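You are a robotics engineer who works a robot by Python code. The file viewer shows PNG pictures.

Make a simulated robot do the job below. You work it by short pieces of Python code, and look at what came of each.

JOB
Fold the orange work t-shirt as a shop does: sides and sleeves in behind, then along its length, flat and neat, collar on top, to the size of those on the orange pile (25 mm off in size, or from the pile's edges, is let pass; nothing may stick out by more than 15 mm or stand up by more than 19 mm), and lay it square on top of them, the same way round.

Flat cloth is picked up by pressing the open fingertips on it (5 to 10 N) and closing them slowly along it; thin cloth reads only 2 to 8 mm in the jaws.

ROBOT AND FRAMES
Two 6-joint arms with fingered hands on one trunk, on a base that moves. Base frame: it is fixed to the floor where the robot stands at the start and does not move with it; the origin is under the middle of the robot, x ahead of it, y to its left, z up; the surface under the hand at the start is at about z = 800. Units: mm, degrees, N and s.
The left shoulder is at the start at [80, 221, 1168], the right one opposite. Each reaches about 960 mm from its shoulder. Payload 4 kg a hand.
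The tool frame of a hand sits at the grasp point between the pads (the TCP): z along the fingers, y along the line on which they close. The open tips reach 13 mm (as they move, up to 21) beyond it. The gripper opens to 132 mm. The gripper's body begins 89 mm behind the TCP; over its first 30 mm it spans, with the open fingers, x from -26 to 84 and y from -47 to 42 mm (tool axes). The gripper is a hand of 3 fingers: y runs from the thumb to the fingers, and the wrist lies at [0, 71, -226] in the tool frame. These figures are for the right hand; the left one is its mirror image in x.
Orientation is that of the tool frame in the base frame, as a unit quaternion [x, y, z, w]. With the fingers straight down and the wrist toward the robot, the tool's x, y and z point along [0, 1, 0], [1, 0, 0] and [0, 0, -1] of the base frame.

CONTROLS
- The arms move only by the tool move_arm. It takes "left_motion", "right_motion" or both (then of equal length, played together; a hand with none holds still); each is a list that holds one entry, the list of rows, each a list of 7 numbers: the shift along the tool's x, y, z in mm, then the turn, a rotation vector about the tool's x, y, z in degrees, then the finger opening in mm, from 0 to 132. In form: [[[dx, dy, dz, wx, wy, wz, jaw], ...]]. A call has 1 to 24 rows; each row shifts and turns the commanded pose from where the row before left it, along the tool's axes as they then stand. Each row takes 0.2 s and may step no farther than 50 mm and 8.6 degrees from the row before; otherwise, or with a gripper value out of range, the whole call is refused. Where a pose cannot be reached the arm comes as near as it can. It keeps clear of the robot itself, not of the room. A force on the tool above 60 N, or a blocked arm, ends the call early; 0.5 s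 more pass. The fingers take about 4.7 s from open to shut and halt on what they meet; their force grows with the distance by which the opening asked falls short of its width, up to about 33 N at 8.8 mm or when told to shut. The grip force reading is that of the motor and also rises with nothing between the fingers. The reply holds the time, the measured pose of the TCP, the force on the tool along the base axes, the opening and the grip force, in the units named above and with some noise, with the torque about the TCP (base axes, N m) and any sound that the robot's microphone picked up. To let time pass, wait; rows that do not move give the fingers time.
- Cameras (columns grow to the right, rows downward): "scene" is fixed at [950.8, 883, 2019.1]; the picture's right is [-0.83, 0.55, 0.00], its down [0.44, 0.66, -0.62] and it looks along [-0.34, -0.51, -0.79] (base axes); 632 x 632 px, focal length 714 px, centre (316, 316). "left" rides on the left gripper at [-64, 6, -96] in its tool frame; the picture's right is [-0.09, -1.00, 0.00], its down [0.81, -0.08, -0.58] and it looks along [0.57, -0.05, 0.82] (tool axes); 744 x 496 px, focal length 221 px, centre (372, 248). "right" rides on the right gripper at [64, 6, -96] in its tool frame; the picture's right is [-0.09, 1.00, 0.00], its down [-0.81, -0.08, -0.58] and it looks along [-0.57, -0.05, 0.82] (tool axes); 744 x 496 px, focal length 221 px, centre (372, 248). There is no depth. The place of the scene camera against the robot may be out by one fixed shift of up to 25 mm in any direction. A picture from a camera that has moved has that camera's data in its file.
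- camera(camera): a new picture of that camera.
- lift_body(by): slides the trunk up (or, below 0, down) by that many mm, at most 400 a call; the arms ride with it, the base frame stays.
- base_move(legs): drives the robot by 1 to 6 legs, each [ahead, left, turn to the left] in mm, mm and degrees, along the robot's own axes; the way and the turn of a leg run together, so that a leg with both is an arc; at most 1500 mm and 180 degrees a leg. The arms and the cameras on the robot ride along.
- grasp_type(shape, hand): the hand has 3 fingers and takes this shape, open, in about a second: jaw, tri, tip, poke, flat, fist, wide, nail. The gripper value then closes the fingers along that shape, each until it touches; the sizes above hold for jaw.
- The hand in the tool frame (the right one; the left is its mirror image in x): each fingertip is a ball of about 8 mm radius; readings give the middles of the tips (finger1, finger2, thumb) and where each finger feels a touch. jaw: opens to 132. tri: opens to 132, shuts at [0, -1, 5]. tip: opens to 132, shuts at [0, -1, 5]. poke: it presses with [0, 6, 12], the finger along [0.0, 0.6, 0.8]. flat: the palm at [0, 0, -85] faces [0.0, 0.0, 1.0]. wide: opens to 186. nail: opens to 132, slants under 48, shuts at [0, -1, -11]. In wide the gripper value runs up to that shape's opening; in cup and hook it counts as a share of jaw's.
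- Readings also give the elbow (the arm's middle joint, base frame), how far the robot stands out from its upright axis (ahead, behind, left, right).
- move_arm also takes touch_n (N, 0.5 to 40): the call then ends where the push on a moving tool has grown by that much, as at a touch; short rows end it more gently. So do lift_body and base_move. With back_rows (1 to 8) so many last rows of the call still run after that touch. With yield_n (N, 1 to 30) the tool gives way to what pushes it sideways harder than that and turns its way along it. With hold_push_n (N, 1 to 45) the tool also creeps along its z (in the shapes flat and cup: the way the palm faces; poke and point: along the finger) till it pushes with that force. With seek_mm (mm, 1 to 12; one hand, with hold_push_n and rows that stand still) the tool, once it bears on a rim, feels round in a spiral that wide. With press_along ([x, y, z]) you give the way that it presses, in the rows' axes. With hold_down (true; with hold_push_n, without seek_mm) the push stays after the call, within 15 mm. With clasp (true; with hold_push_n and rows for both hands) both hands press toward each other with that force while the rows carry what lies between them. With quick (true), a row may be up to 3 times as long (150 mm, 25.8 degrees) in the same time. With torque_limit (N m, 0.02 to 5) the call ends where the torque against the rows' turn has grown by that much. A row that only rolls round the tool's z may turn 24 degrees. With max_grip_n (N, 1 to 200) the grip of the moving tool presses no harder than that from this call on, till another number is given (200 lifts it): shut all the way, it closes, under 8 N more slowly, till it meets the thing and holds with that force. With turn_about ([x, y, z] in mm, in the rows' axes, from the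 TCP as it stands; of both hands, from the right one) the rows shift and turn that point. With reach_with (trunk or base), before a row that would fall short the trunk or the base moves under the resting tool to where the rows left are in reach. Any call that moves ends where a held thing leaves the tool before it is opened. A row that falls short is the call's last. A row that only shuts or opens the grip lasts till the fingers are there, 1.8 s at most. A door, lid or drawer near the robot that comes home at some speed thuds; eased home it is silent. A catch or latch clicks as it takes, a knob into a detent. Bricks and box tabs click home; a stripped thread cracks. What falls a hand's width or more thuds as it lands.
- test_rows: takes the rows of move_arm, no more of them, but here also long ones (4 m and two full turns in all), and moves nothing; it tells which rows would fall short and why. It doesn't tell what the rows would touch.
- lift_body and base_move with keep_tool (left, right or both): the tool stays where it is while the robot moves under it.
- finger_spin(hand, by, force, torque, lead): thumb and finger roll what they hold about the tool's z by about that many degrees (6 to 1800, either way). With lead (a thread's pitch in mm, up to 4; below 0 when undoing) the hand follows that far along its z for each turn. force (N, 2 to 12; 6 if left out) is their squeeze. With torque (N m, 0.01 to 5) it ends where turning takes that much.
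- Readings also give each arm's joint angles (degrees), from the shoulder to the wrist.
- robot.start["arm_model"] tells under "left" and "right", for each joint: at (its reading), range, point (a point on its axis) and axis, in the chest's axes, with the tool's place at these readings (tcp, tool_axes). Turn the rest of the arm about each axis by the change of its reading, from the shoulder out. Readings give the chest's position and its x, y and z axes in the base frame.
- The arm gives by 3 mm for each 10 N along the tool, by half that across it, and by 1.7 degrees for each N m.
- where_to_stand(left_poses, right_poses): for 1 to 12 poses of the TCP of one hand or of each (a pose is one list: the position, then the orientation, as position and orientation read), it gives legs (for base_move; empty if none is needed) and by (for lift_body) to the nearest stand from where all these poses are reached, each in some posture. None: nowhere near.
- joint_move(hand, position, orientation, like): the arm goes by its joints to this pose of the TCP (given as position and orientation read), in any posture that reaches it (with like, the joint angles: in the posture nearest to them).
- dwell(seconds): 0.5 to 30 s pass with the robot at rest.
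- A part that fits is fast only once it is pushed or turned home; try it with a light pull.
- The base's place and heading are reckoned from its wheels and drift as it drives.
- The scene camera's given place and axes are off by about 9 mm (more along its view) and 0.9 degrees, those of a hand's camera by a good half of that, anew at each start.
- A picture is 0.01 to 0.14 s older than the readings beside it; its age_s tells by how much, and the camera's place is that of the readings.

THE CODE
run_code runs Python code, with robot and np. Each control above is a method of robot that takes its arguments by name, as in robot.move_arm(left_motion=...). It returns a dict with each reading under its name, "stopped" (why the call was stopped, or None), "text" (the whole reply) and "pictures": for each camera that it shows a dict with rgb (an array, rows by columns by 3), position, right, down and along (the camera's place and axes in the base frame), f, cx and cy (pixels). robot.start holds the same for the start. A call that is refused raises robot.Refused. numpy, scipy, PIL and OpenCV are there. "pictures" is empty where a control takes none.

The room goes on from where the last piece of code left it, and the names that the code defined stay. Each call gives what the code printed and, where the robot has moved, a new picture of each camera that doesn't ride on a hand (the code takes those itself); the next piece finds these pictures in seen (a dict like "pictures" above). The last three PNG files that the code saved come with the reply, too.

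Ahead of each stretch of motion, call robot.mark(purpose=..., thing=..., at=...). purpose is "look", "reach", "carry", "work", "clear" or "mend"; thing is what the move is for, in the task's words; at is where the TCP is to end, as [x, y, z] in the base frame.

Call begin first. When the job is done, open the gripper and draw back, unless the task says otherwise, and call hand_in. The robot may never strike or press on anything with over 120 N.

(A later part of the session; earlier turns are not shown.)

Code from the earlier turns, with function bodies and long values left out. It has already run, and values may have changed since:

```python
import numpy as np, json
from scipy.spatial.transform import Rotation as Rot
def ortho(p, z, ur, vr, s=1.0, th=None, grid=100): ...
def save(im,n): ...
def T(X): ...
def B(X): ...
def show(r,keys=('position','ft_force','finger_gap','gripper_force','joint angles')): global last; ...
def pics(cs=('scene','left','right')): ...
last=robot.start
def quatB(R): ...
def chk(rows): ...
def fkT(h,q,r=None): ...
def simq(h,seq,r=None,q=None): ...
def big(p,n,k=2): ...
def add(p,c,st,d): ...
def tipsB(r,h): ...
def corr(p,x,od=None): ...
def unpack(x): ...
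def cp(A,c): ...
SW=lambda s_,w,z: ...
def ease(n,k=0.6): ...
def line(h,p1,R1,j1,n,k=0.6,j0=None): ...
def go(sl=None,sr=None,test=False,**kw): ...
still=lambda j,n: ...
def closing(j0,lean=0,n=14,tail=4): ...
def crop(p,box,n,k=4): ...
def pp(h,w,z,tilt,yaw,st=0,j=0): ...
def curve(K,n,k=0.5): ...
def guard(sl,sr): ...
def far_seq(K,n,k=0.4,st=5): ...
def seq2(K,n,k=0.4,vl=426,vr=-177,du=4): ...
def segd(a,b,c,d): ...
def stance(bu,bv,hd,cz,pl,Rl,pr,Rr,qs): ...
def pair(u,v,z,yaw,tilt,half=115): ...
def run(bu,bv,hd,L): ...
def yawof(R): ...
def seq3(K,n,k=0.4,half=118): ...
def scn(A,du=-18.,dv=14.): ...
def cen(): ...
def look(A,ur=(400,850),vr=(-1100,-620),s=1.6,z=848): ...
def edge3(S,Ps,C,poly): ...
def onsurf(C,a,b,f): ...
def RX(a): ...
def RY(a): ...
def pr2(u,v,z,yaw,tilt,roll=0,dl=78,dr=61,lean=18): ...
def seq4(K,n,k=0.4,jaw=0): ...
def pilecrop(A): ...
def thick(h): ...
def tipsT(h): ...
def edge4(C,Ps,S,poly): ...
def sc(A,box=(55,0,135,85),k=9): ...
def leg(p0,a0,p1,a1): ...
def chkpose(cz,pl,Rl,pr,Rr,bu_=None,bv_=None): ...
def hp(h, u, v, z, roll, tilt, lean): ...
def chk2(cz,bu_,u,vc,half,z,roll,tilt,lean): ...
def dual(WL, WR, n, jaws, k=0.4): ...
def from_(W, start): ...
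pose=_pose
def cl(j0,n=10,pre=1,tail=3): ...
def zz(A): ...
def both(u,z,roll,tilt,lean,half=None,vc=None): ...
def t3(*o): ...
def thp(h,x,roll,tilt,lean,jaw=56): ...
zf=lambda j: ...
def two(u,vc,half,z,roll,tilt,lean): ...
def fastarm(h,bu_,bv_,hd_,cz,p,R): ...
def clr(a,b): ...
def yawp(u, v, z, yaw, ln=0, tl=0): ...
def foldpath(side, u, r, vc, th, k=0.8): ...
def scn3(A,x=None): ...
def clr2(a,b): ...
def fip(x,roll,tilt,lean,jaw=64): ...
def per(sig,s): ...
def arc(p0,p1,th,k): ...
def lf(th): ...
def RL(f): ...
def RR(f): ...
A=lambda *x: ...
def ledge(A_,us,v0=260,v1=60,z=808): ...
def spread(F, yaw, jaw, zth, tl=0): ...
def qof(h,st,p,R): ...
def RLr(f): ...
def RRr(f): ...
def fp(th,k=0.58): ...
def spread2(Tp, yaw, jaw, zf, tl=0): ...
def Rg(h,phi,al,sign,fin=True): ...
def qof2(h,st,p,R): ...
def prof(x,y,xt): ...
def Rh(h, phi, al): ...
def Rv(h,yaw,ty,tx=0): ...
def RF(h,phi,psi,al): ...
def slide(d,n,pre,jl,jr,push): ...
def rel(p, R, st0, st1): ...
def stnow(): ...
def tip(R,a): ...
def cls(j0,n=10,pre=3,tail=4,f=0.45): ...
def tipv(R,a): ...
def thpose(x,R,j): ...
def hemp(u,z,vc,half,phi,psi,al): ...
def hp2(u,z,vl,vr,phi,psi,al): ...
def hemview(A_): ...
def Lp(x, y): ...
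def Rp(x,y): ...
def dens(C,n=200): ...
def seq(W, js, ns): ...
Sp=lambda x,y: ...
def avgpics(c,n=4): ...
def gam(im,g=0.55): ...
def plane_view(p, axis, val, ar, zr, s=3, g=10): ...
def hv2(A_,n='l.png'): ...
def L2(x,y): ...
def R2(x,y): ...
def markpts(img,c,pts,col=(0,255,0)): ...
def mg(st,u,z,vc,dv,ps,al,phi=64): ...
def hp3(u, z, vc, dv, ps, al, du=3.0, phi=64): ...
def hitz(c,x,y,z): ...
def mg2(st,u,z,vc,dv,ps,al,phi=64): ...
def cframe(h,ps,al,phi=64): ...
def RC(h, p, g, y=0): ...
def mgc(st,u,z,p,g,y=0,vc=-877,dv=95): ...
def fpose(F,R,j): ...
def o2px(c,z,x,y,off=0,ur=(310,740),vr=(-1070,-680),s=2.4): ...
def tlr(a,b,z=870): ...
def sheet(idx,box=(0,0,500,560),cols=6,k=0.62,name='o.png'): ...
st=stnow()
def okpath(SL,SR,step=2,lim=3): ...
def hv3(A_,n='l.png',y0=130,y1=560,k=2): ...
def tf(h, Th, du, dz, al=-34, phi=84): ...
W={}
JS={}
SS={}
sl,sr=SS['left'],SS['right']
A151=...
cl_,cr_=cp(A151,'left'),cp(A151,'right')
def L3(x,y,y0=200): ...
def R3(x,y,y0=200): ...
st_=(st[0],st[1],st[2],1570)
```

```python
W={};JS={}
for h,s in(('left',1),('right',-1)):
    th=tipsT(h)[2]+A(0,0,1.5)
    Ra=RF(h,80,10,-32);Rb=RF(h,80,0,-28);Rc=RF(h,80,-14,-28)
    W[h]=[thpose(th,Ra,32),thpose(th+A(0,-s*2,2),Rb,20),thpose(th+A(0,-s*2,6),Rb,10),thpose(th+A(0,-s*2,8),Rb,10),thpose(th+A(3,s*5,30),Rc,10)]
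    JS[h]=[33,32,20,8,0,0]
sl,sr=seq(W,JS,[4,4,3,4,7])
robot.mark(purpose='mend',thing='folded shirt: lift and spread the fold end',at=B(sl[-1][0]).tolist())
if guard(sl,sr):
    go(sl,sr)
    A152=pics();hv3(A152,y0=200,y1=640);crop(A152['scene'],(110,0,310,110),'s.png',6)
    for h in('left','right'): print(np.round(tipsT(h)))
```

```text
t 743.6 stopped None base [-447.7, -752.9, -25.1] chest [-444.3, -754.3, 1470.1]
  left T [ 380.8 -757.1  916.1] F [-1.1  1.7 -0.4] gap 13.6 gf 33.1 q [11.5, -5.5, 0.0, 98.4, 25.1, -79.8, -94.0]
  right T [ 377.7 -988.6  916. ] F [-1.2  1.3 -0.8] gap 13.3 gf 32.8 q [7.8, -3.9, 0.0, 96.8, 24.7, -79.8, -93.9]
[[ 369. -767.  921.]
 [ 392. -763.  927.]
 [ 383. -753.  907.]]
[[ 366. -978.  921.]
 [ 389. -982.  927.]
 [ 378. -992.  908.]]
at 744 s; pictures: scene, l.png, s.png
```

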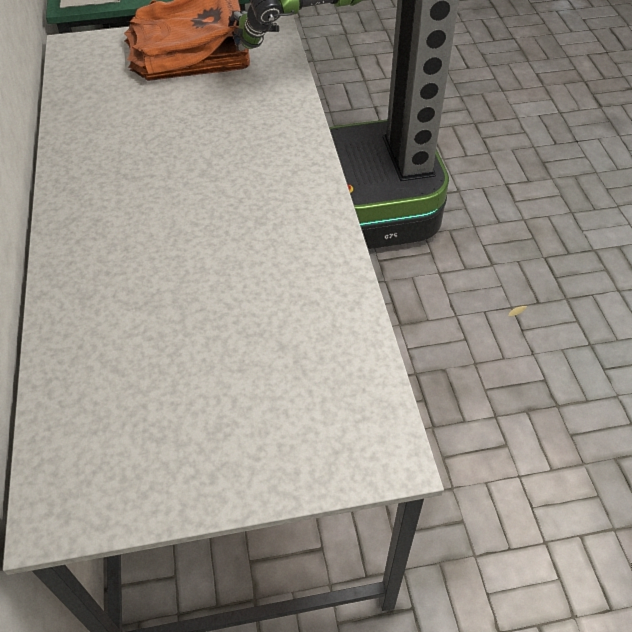

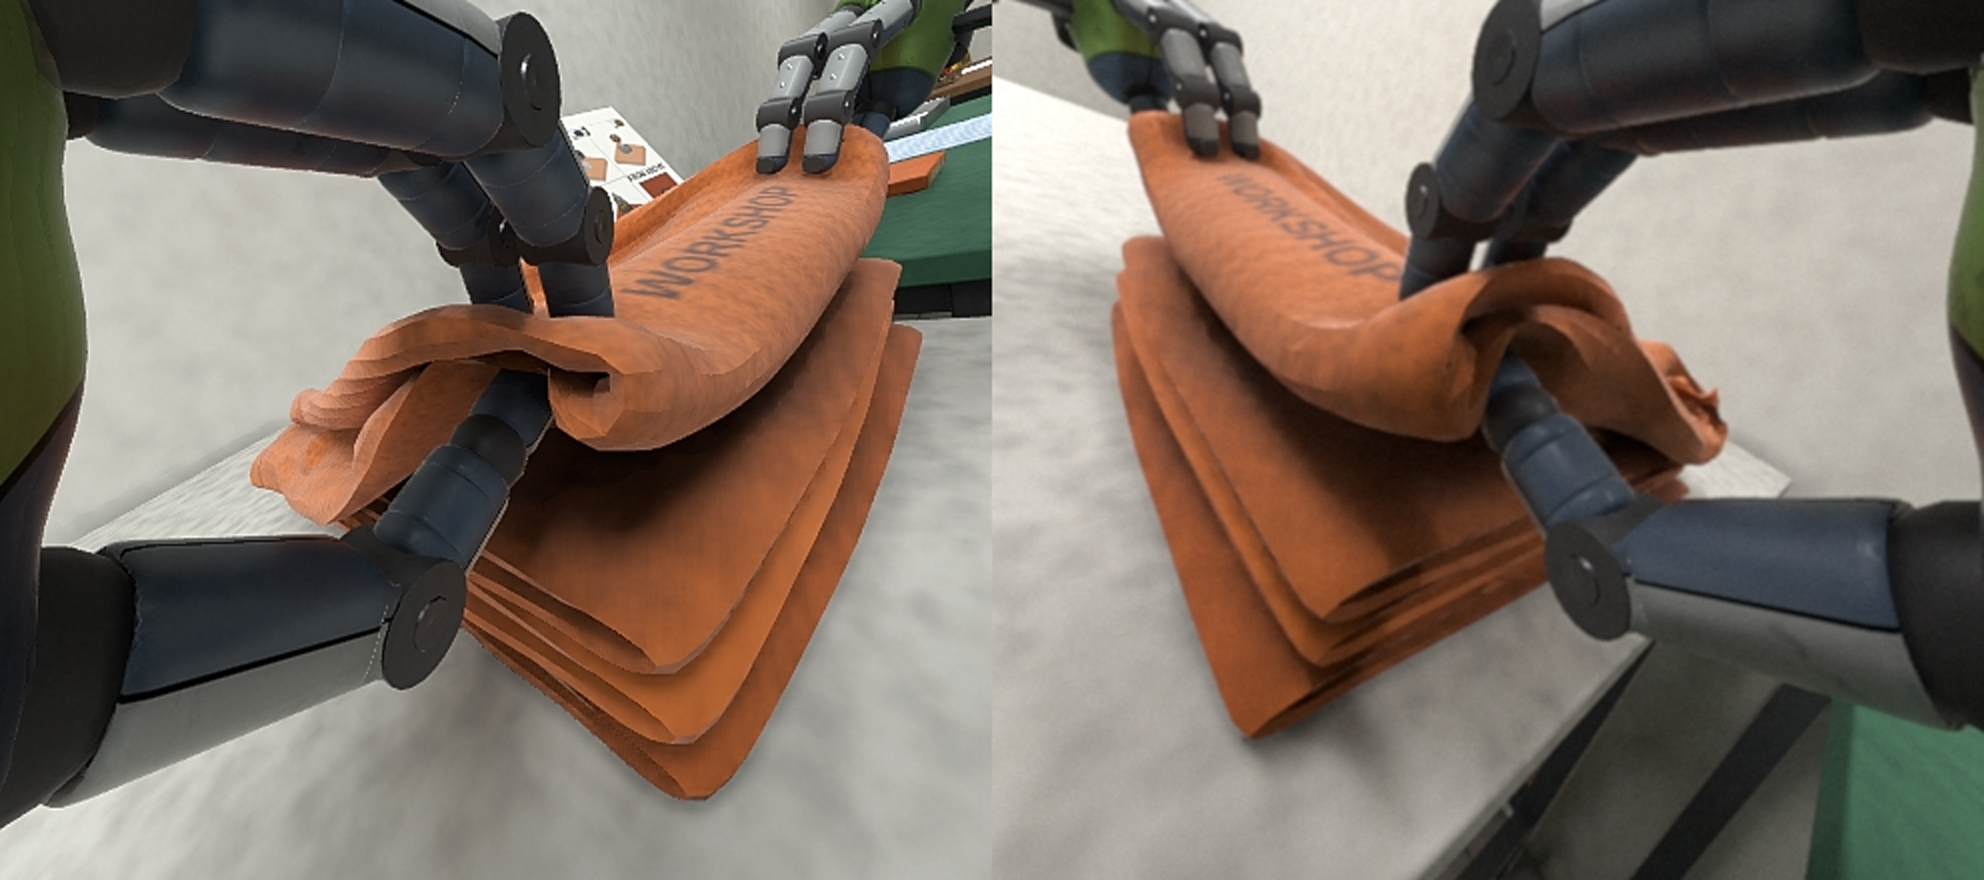

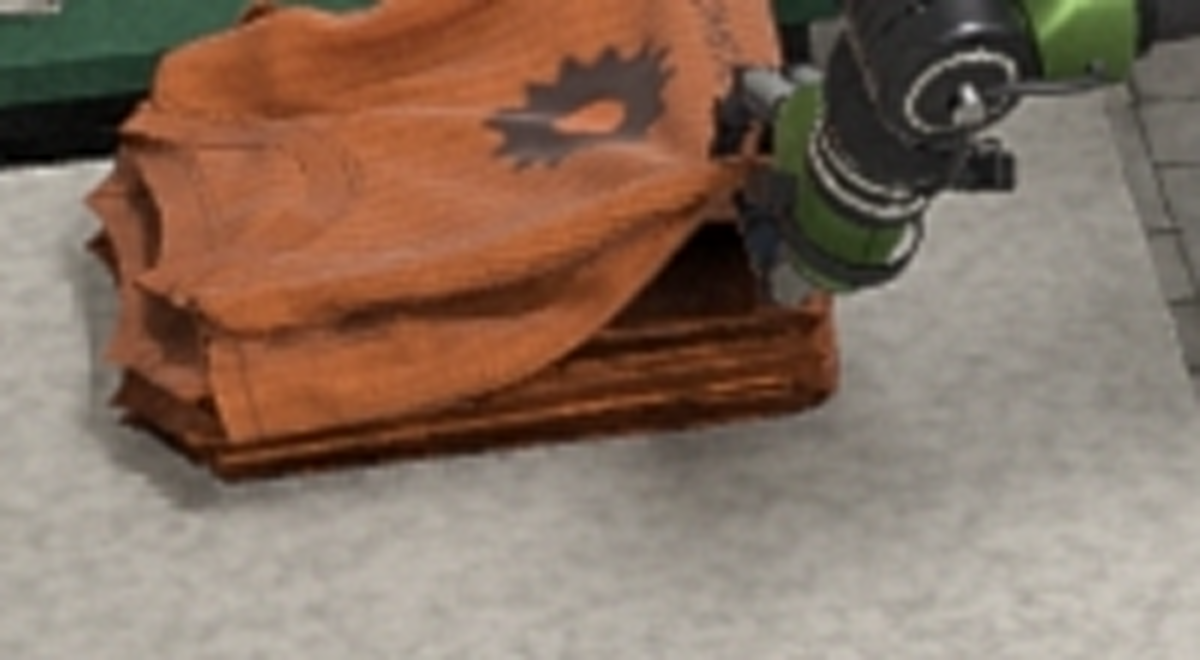

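```python
W={};JS={}
for h,s in(('left',1),('right',-1)):
    p,R=pose(last,h);th=p+R@A(0,-14-.5,4.2);th=A(th[0],th[1],0)
    Ra=RF(h,80,-8,-34);Rb=RF(h,78,-8,-35)
    W[h]=[thpose(th+A(-2,0,880),Ra,12),thpose(th+A(4,0,872.5),Ra,12),thpose(th+A(8,0,872),Rb,30),thpose(th+A(16,s*20,872),Rb,46),thpose(th+A(30,s*52,874),Rb,58),thpose(th+A(70,s*72,885),RF(h,72,-10,-32),60)]
    JS[h]=[0,0,4,30,46,58,60]
sl,sr=seq(W,JS,[5,3,5,4,4,3])
robot.mark(purpose='mend',thing='folded shirt: set the fold end down and let go',at=B(sl[-1][0]).tolist())
if guard(sl,sr):
    go(sl,sr)
    A153=pics();hv3(A153,y0=200,y1=560);crop(A153['scene'],(110,0,310,110),'s.png',6)
    cl_,cr_=cp(A153,'left'),cp(A153,'right')
    save(np.vstack([plane_view(cl_,'v',-730,(320,720),(795,940),s=3.5),plane_view(cr_,'v',-1010,(320,720),(795,940),s=3.5)]),'o.png')
    for h in('left','right'): print(np.round(tipsT(h)))
```

```text
t 749.4 stopped None base [-447.7, -752.9, -25.1] chest [-443.4, -754.7, 1470.1]
  left T [ 452.7 -697.5  920.4] F [-1.4  2.2 -0.4] gap 58.9 gf 0.2 q [15.7, 4.9, 0.0, 89.9, 20.4, -84.2, -87.4]
  right T [  450.3 -1047.8   919.8] F [-1.6  0.9  0.9] gap 58.9 gf 0.2 q [12.0, 7.0, 0.0, 87.2, 20.6, -83.5, -88.1]
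[[ 444. -725.  949.]
 [ 467. -717.  953.]
 [ 453. -681.  885.]]
[[  442. -1022.   947.]
 [  464. -1029.   953.]
 [  451. -1064.   884.]]
at 749 s; pictures: scene, l.png, s.png, o.png
```

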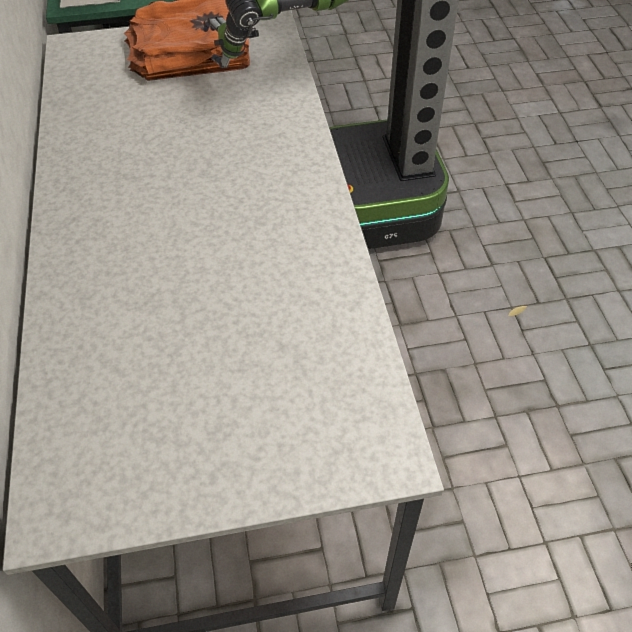

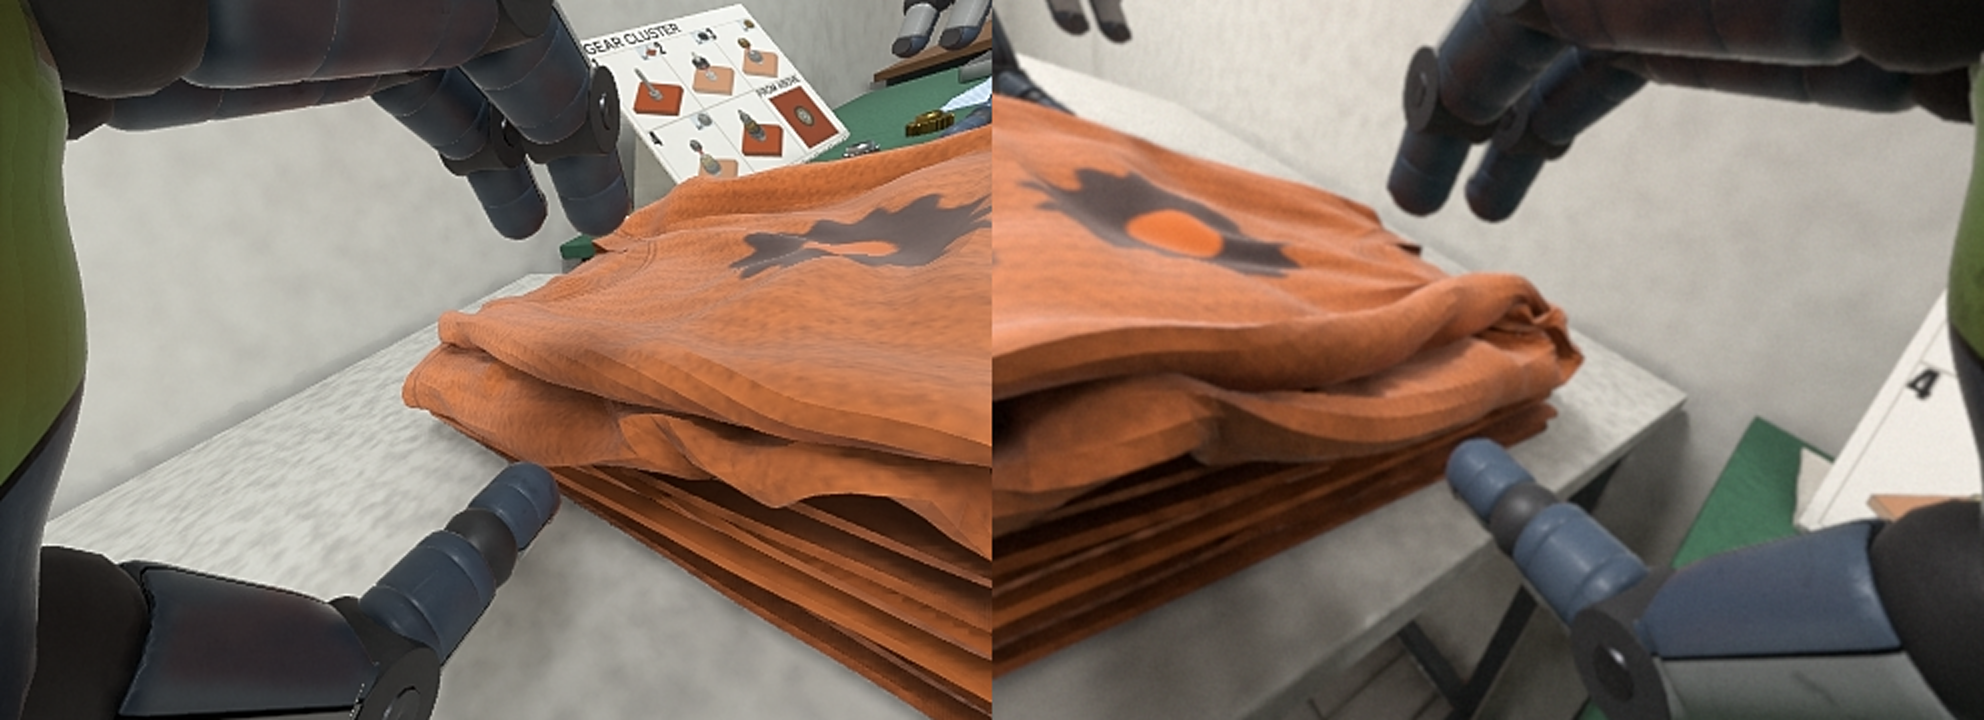

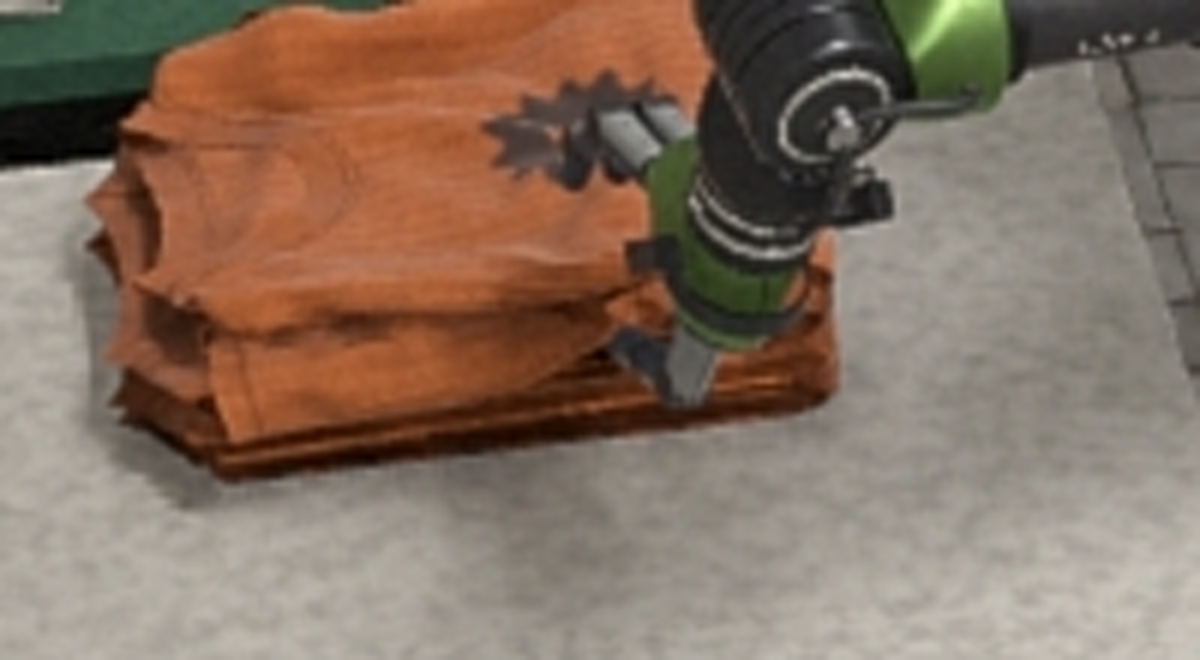

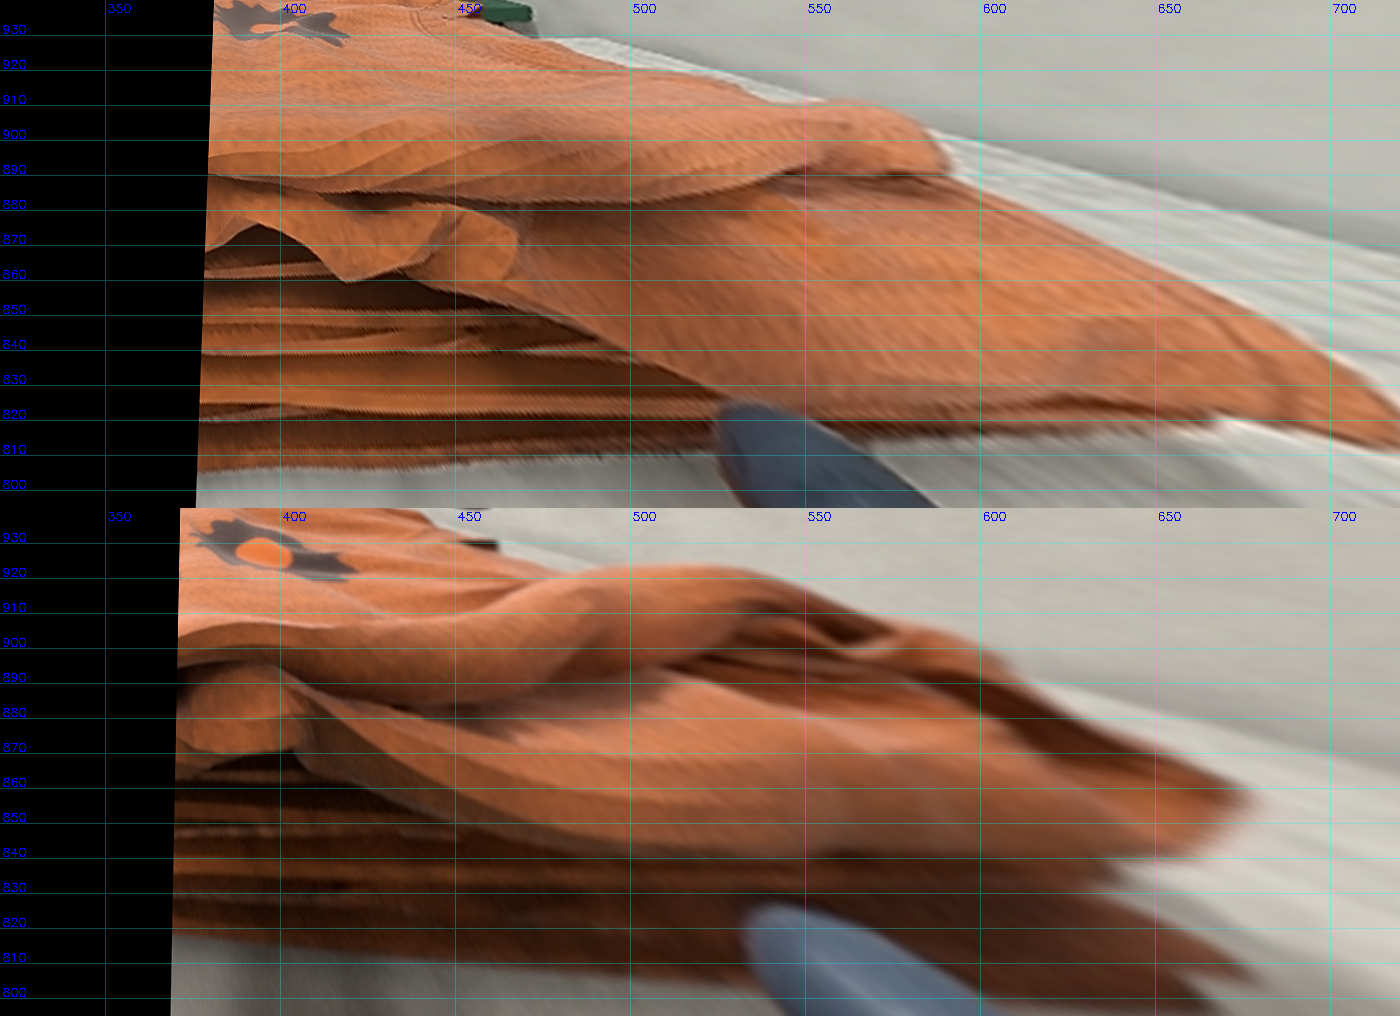

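```python
robot.mark(purpose='mend',thing='folded shirt: reach the shoulder corners',at=B(A(625,-700,965)).tolist())
show(robot.lift_body(by=-90,keep_tool='both'));st=stnow()
W={h:[(A(640,-874+s*175,985),RF(h,75,12,-50))] for h,s in(('left',1),('right',-1))}
sl,sr=dual(W['left'],W['right'],12,[59,90],k=0.5)
if okpath(sl,sr,3) and guard(sl,sr):
    go(sl,sr)
    A154=pics()
    cl_,cr_=cp(A154,'left'),cp(A154,'right');print(T(cl_['position']),T(cr_['position']))
    hv3(A154,y0=170,y1=640)
    save(np.hstack([ortho(cl_,875,(450,740),(-1070,-680),2.4,grid=50),ortho(cr_,875,(450,740),(-1070,-680),2.4,grid=50)]),'o.png');crop(A154['scene'],(110,0,310,110),'s.png',6)
```

```text
t 751.3 stopped None base [-447.7, -752.9, -25.1] chest [-443.5, -754.6, 1380.6]
  left T [ 452.6 -697.7  920.6] F [-1.   2.7  0.3] gap 58.9 gf 0.0 q [15.7, 6.3, 0.0, 103.3, 20.4, -98.0, -82.1]
  right T [  449.9 -1047.1   920.4] F [-1.1  1.1  0.4] gap 59.0 gf 0.1 q [11.9, 8.2, 0.0, 100.8, 20.6, -97.4, -82.8]
[16, 9, 5, 7, 17] [17, 10, 7, 12, -1]
at 751 s; pictures: scene
```

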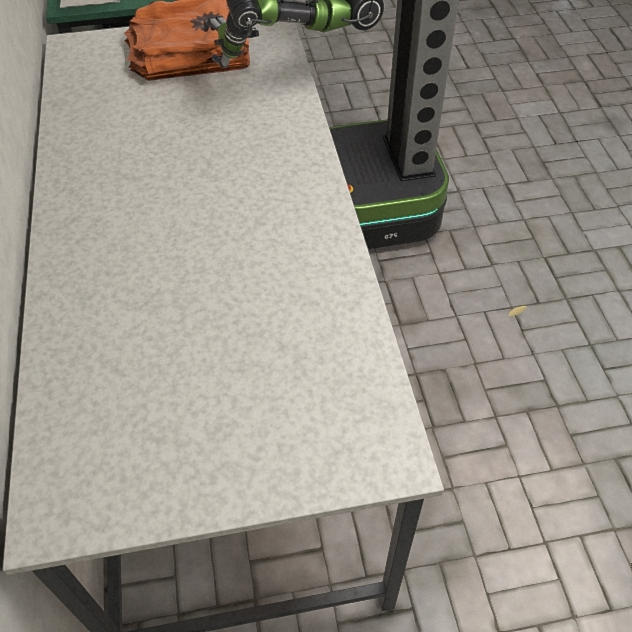

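```python
W={h:[(A(640,-874+s*170,975),RF(h,72,2,-42))] for h,s in(('left',1),('right',-1))}
sl,sr=dual(W['left'],W['right'],12,[59,90],k=0.5)
if okpath(sl,sr,3) and guard(sl,sr):
    go(sl,sr)
    A154=pics()
    cl_,cr_=cp(A154,'left'),cp(A154,'right');print(T(cl_['position']),T(cr_['position']))
    hv3(A154,y0=270,y1=700)
    save(np.hstack([ortho(cl_,875,(450,740),(-1070,-680),2.4,grid=50),ortho(cr_,875,(450,740),(-1070,-680),2.4,grid=50)]),'o.png');crop(A154['scene'],(110,0,310,110),'s.png',6)
```

```text
[17, 13, 12, 13, 15] [17, 14, 13, 15, 18]
t 754.3 stopped None base [-447.7, -752.9, -25.1] chest [-441.4, -755.7, 1380.8]
  left T [ 640.1 -704.3  975.1] F [-1.5  2.5  1.1] gap 91.0 gf 0.1 q [7.3, 45.8, 0.0, 56.6, 7.7, -102.2, -75.8]
  right T [  640.5 -1044.6   975. ] F [-1.5  1.4 -0.3] gap 90.6 gf 0.0 q [4.1, 49.1, 0.0, 50.2, 7.9, -99.0, -76.6]
[ 568.9 -655.7 1049. ] [  560.1 -1089.7  1044.6]
at 754 s; pictures: scene, l.png, o.png, s.png
```

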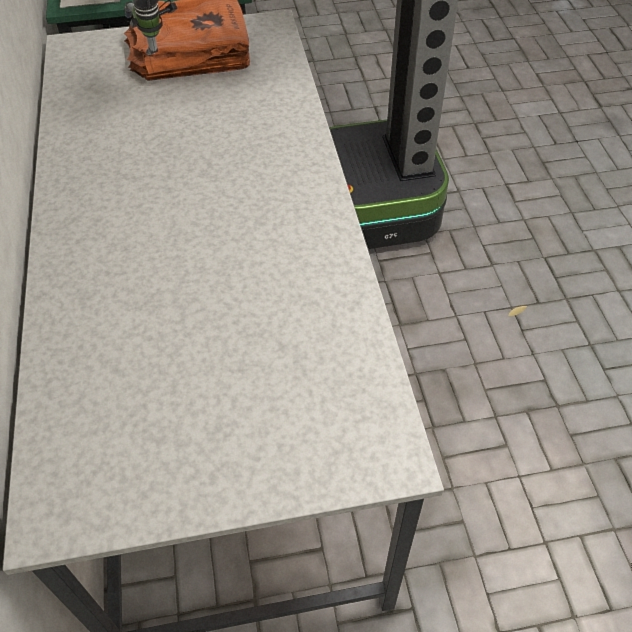

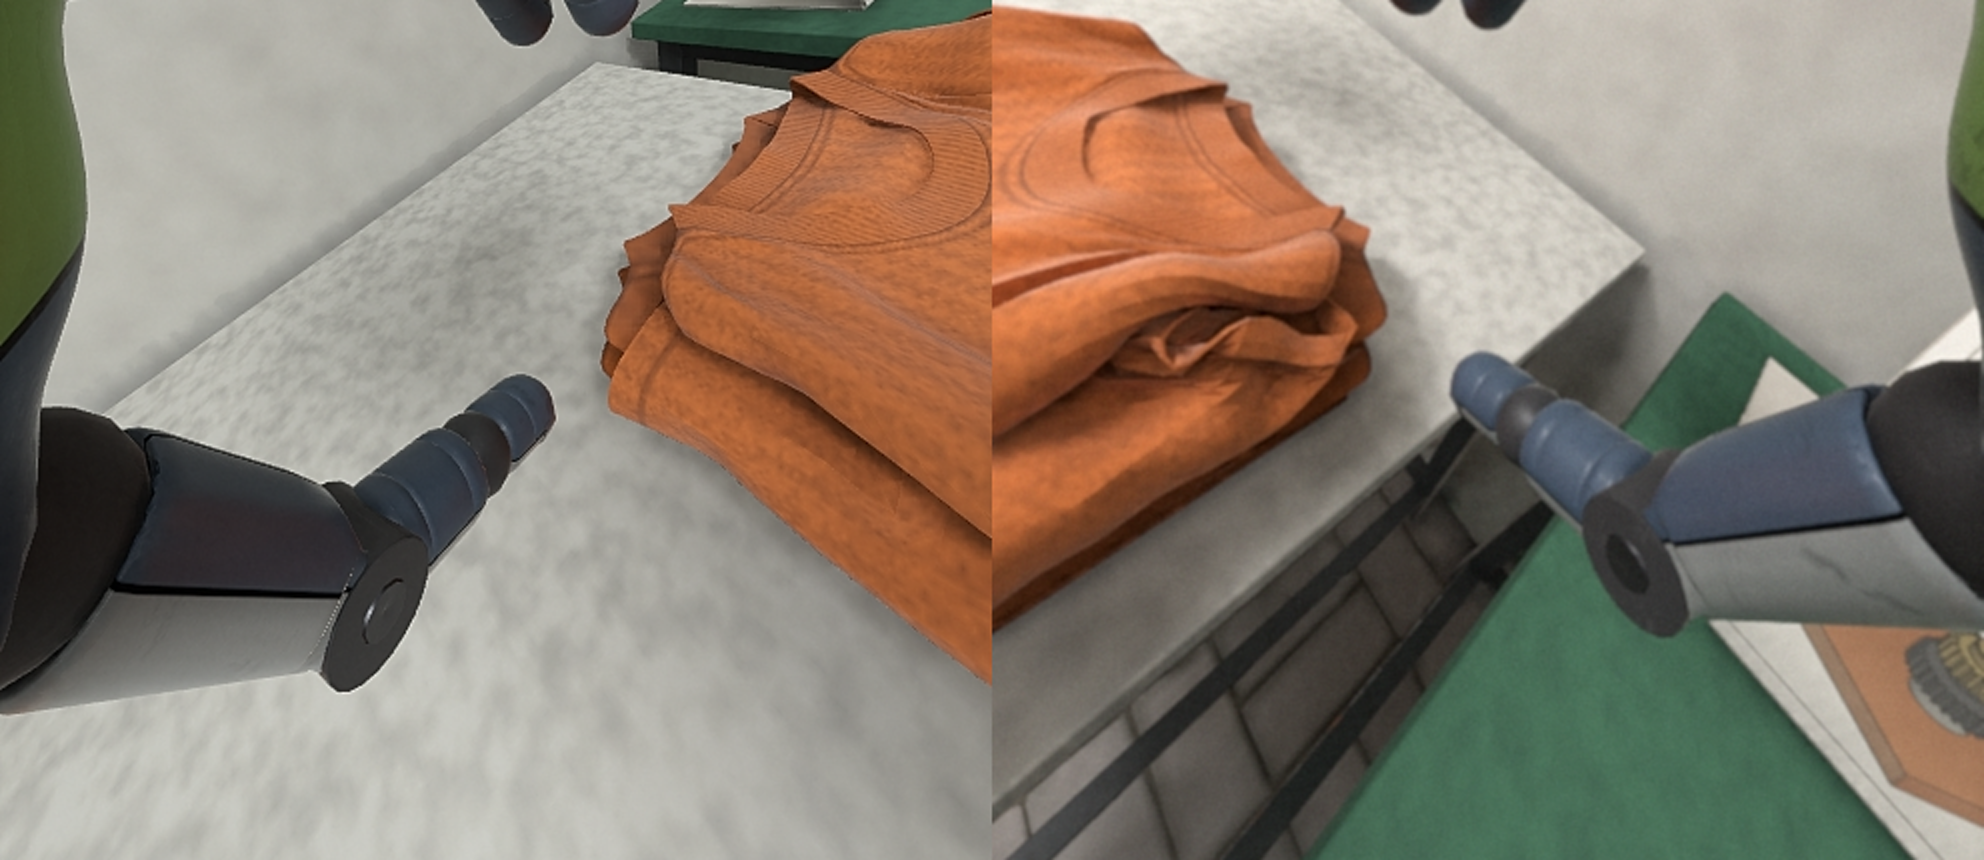

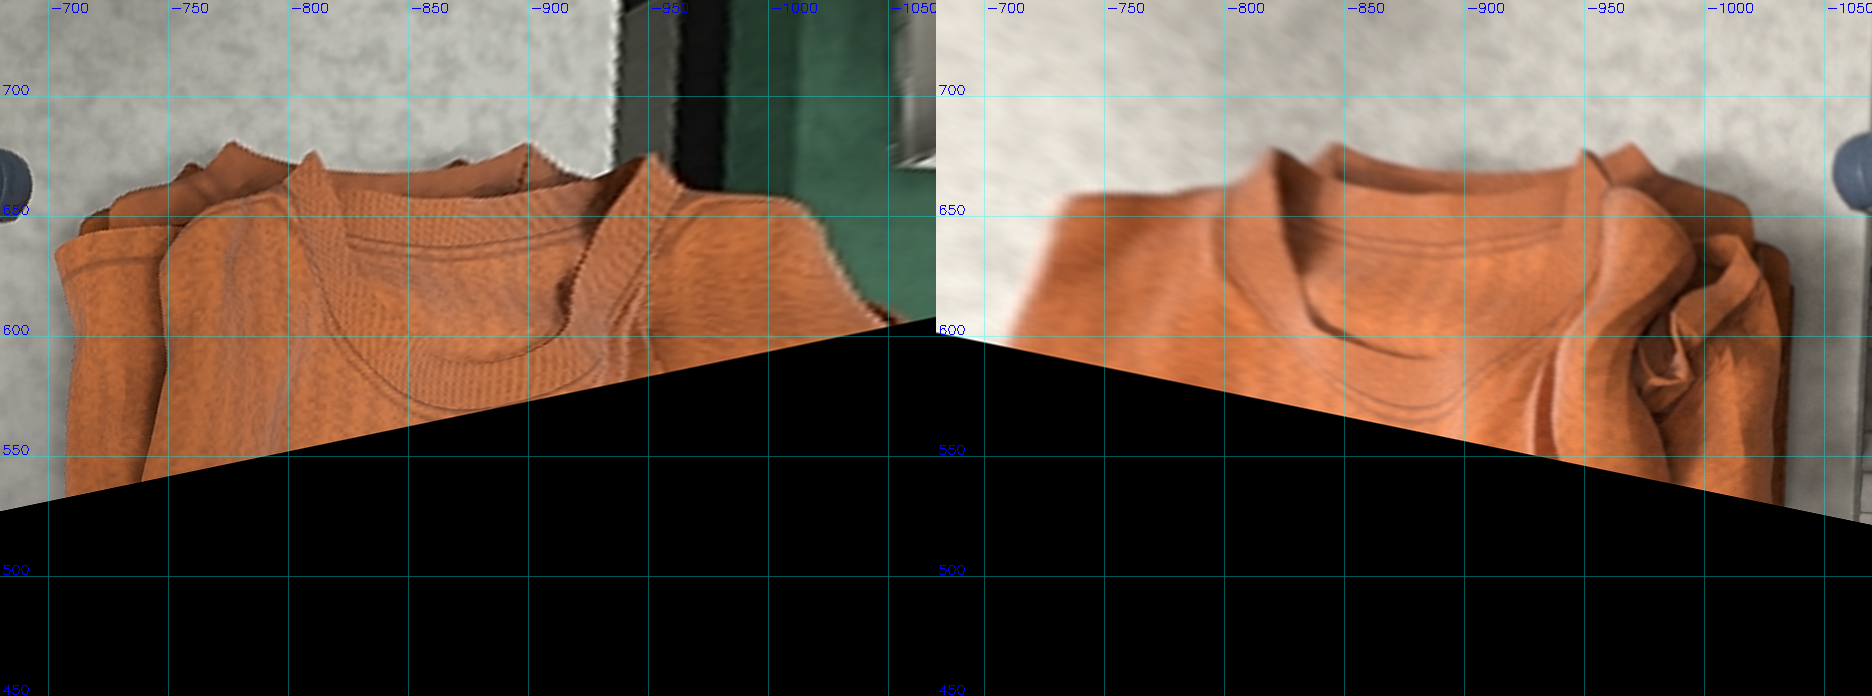

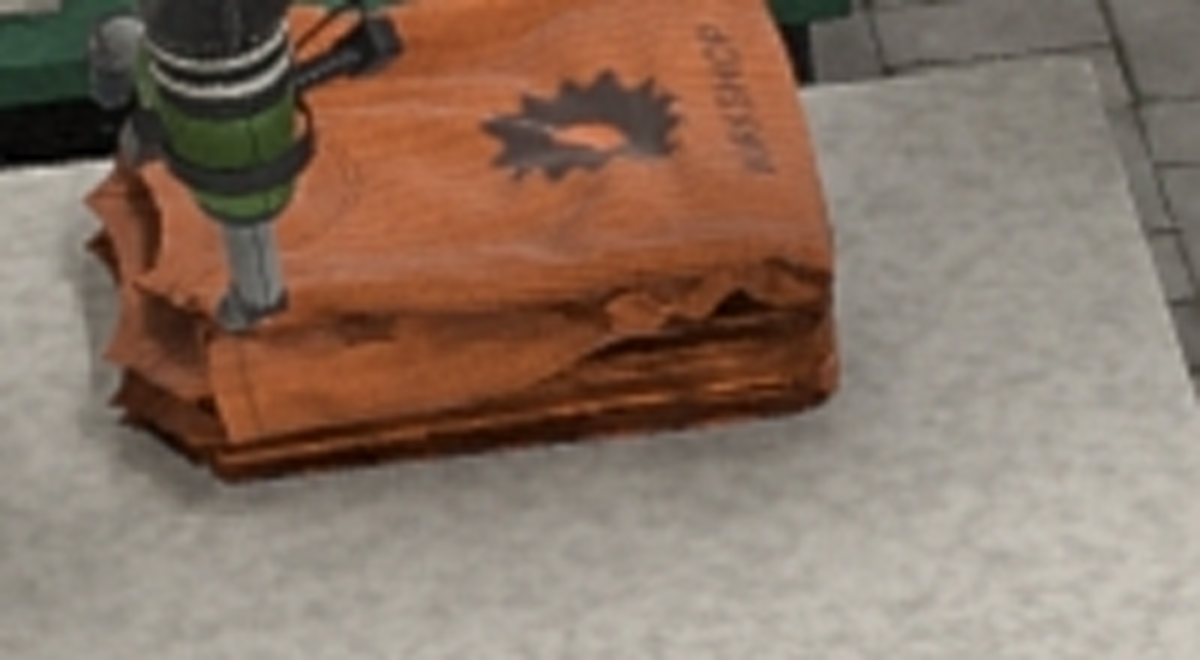

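```python
TH0={'left':A(622,-739,877),'right':A(630,-1009,885)}
W={}
for h,s in(('left',1),('right',-1)):
    R=RF(h,82,0,-64)
    W[h]=[thpose(TH0[h]+A(0,s*8,26),RF(h,80,0,-58),52),thpose(TH0[h],R,38)]
    p,_=W[h][-1];print(h,(p+R@A(0,19+8.5,4.8)).round())
sl,sr=seq(W,[90,52,38],[7,4])
if okpath(sl,sr,3) and guard(sl,sr):
    go(sl,sr)
    A155=pics();hv3(A155,y0=250,y1=560);crop(A155['scene'],(110,0,310,110),'s.png',6)
    for h in('left','right'): print(np.round(tipsT(h)))
```

```text
left [ 629. -788.  901.]
right [ 637. -960.  909.]
[15, 16, 18, 22, 24] [19, 20, 24, 14, 7]
t 757.5 stopped None base [-447.7, -752.9, -25.1] chest [-441.0, -755.7, 1380.8]
  left T [ 626.3 -761.6  892.6] F [-1.   1.   1.2] gap 38.2 gf 0.0 q [-4.8, 48.8, 0.0, 42.0, -13.5, -94.0, -75.6]
  right T [ 635.5 -986.1  899.9] F [-0.7  1.  -0.1] gap 37.6 gf 0.1 q [-8.0, 59.6, 0.0, 22.2, -13.9, -85.6, -74.6]
[[ 618. -788.  900.]
 [ 642. -786.  899.]
 [ 623. -739.  876.]]
[[  627.  -958.   907.]
 [  651.  -961.   907.]
 [  632. -1008.   884.]]
at 758 s; pictures: scene, l.png, s.png
```

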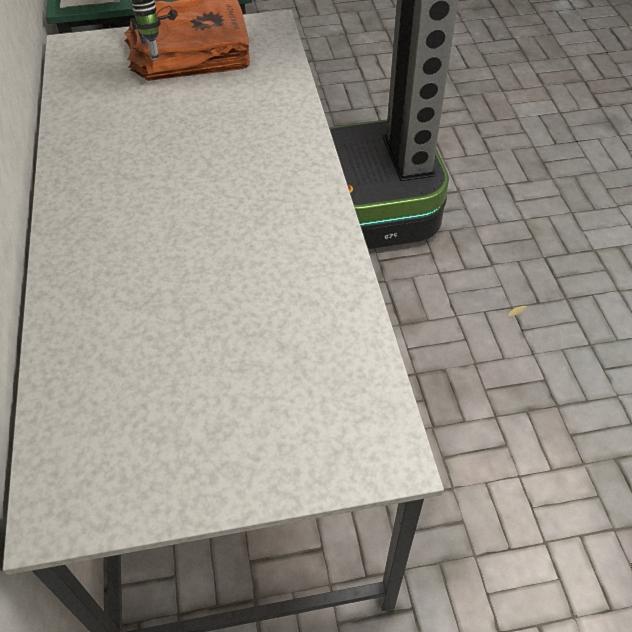

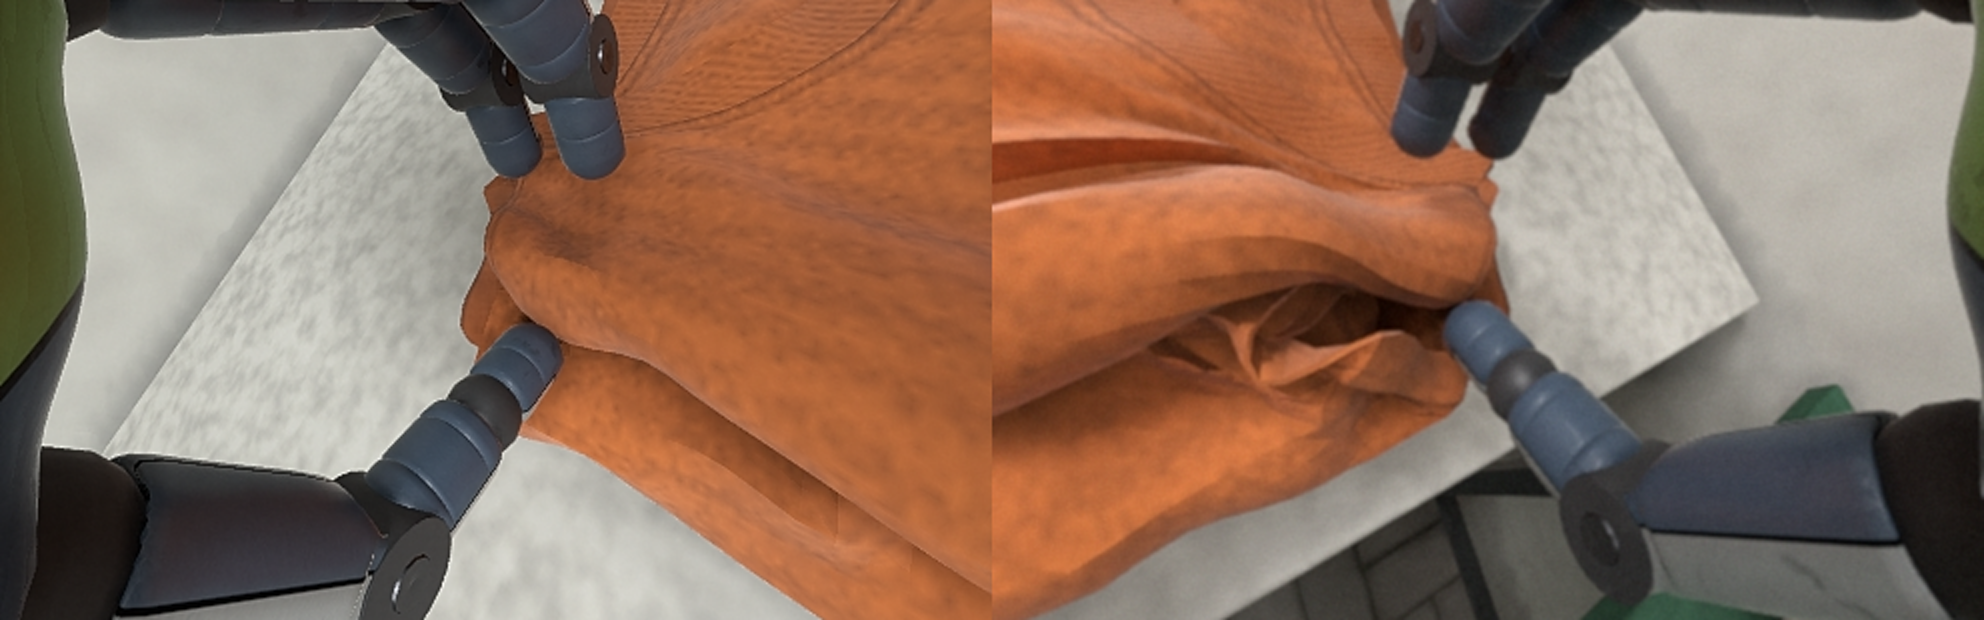

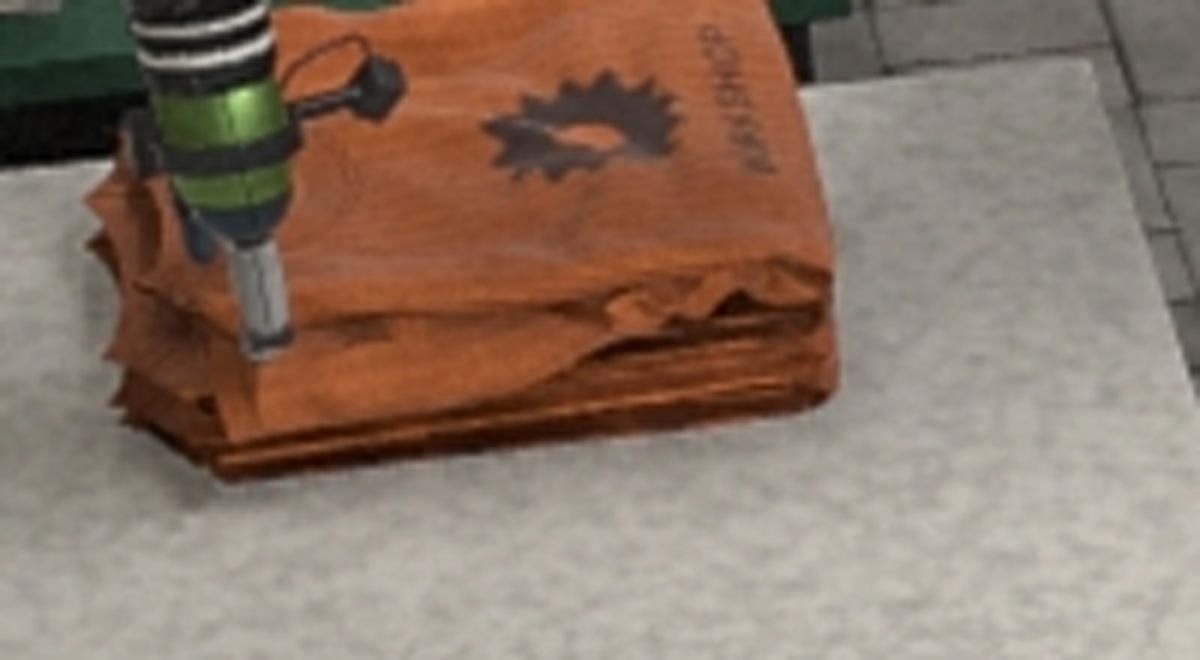

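```python
TH1={'left':A(619,-753,872),'right':A(617,-995,880)}
W={}
for h,s in(('left',1),('right',-1)):
    t=TH1[h]
    W[h]=[thpose(t+A(0,s*9,0),RF(h,82,0,-62),32),thpose(t,RF(h,82,0,-58),23),thpose(t+A(0,-s*3,1),RF(h,82,0,-52),12),thpose(t+A(0,-s*2,3),RF(h,82,0,-48),8),thpose(t+A(0,-s*1,8),RF(h,82,0,-46),8)]
sl,sr=seq(W,[38,32,23,10,0,0],[3,3,4,4,3])
robot.mark(purpose='mend',thing='folded shirt: pinch the shoulder corners',at=B(sl[-1][0]).tolist())
if guard(sl,sr):
    go(sl,sr)
    A156=pics();hv3(A156,y0=250,y1=560);crop(A156['scene'],(110,0,310,110),'s.png',6)
    for h in('left','right'): print(np.round(tipsT(h)),thick(h))
```

```text
t 761.5 stopped None base [-447.7, -752.9, -25.1] chest [-441.4, -755.5, 1380.8]
  left T [ 618.9 -760.   891.8] F [-1.   1.5  1. ] gap 10.2 gf 32.5 q [1.4, 43.3, 0.0, 48.3, 3.8, -90.6, -81.3]
  right T [ 615.2 -989.1  899.7] F [-1.4  1.6 -0.2] gap 9.9 gf 32.8 q [-1.7, 46.3, 0.0, 44.2, 4.0, -89.5, -82.3]
[[ 609. -770.  896.]
 [ 632. -766.  895.]
 [ 618. -756.  888.]] [(np.float64(-11.5), 2.7), (np.float64(11.9), 2.8)]
[[ 605. -979.  903.]
 [ 628. -982.  904.]
 [ 615. -993.  896.]] [(np.float64(11.3), 2.4), (np.float64(-12.2), 3.2)]
at 762 s; pictures: scene, l.png, s.png
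```

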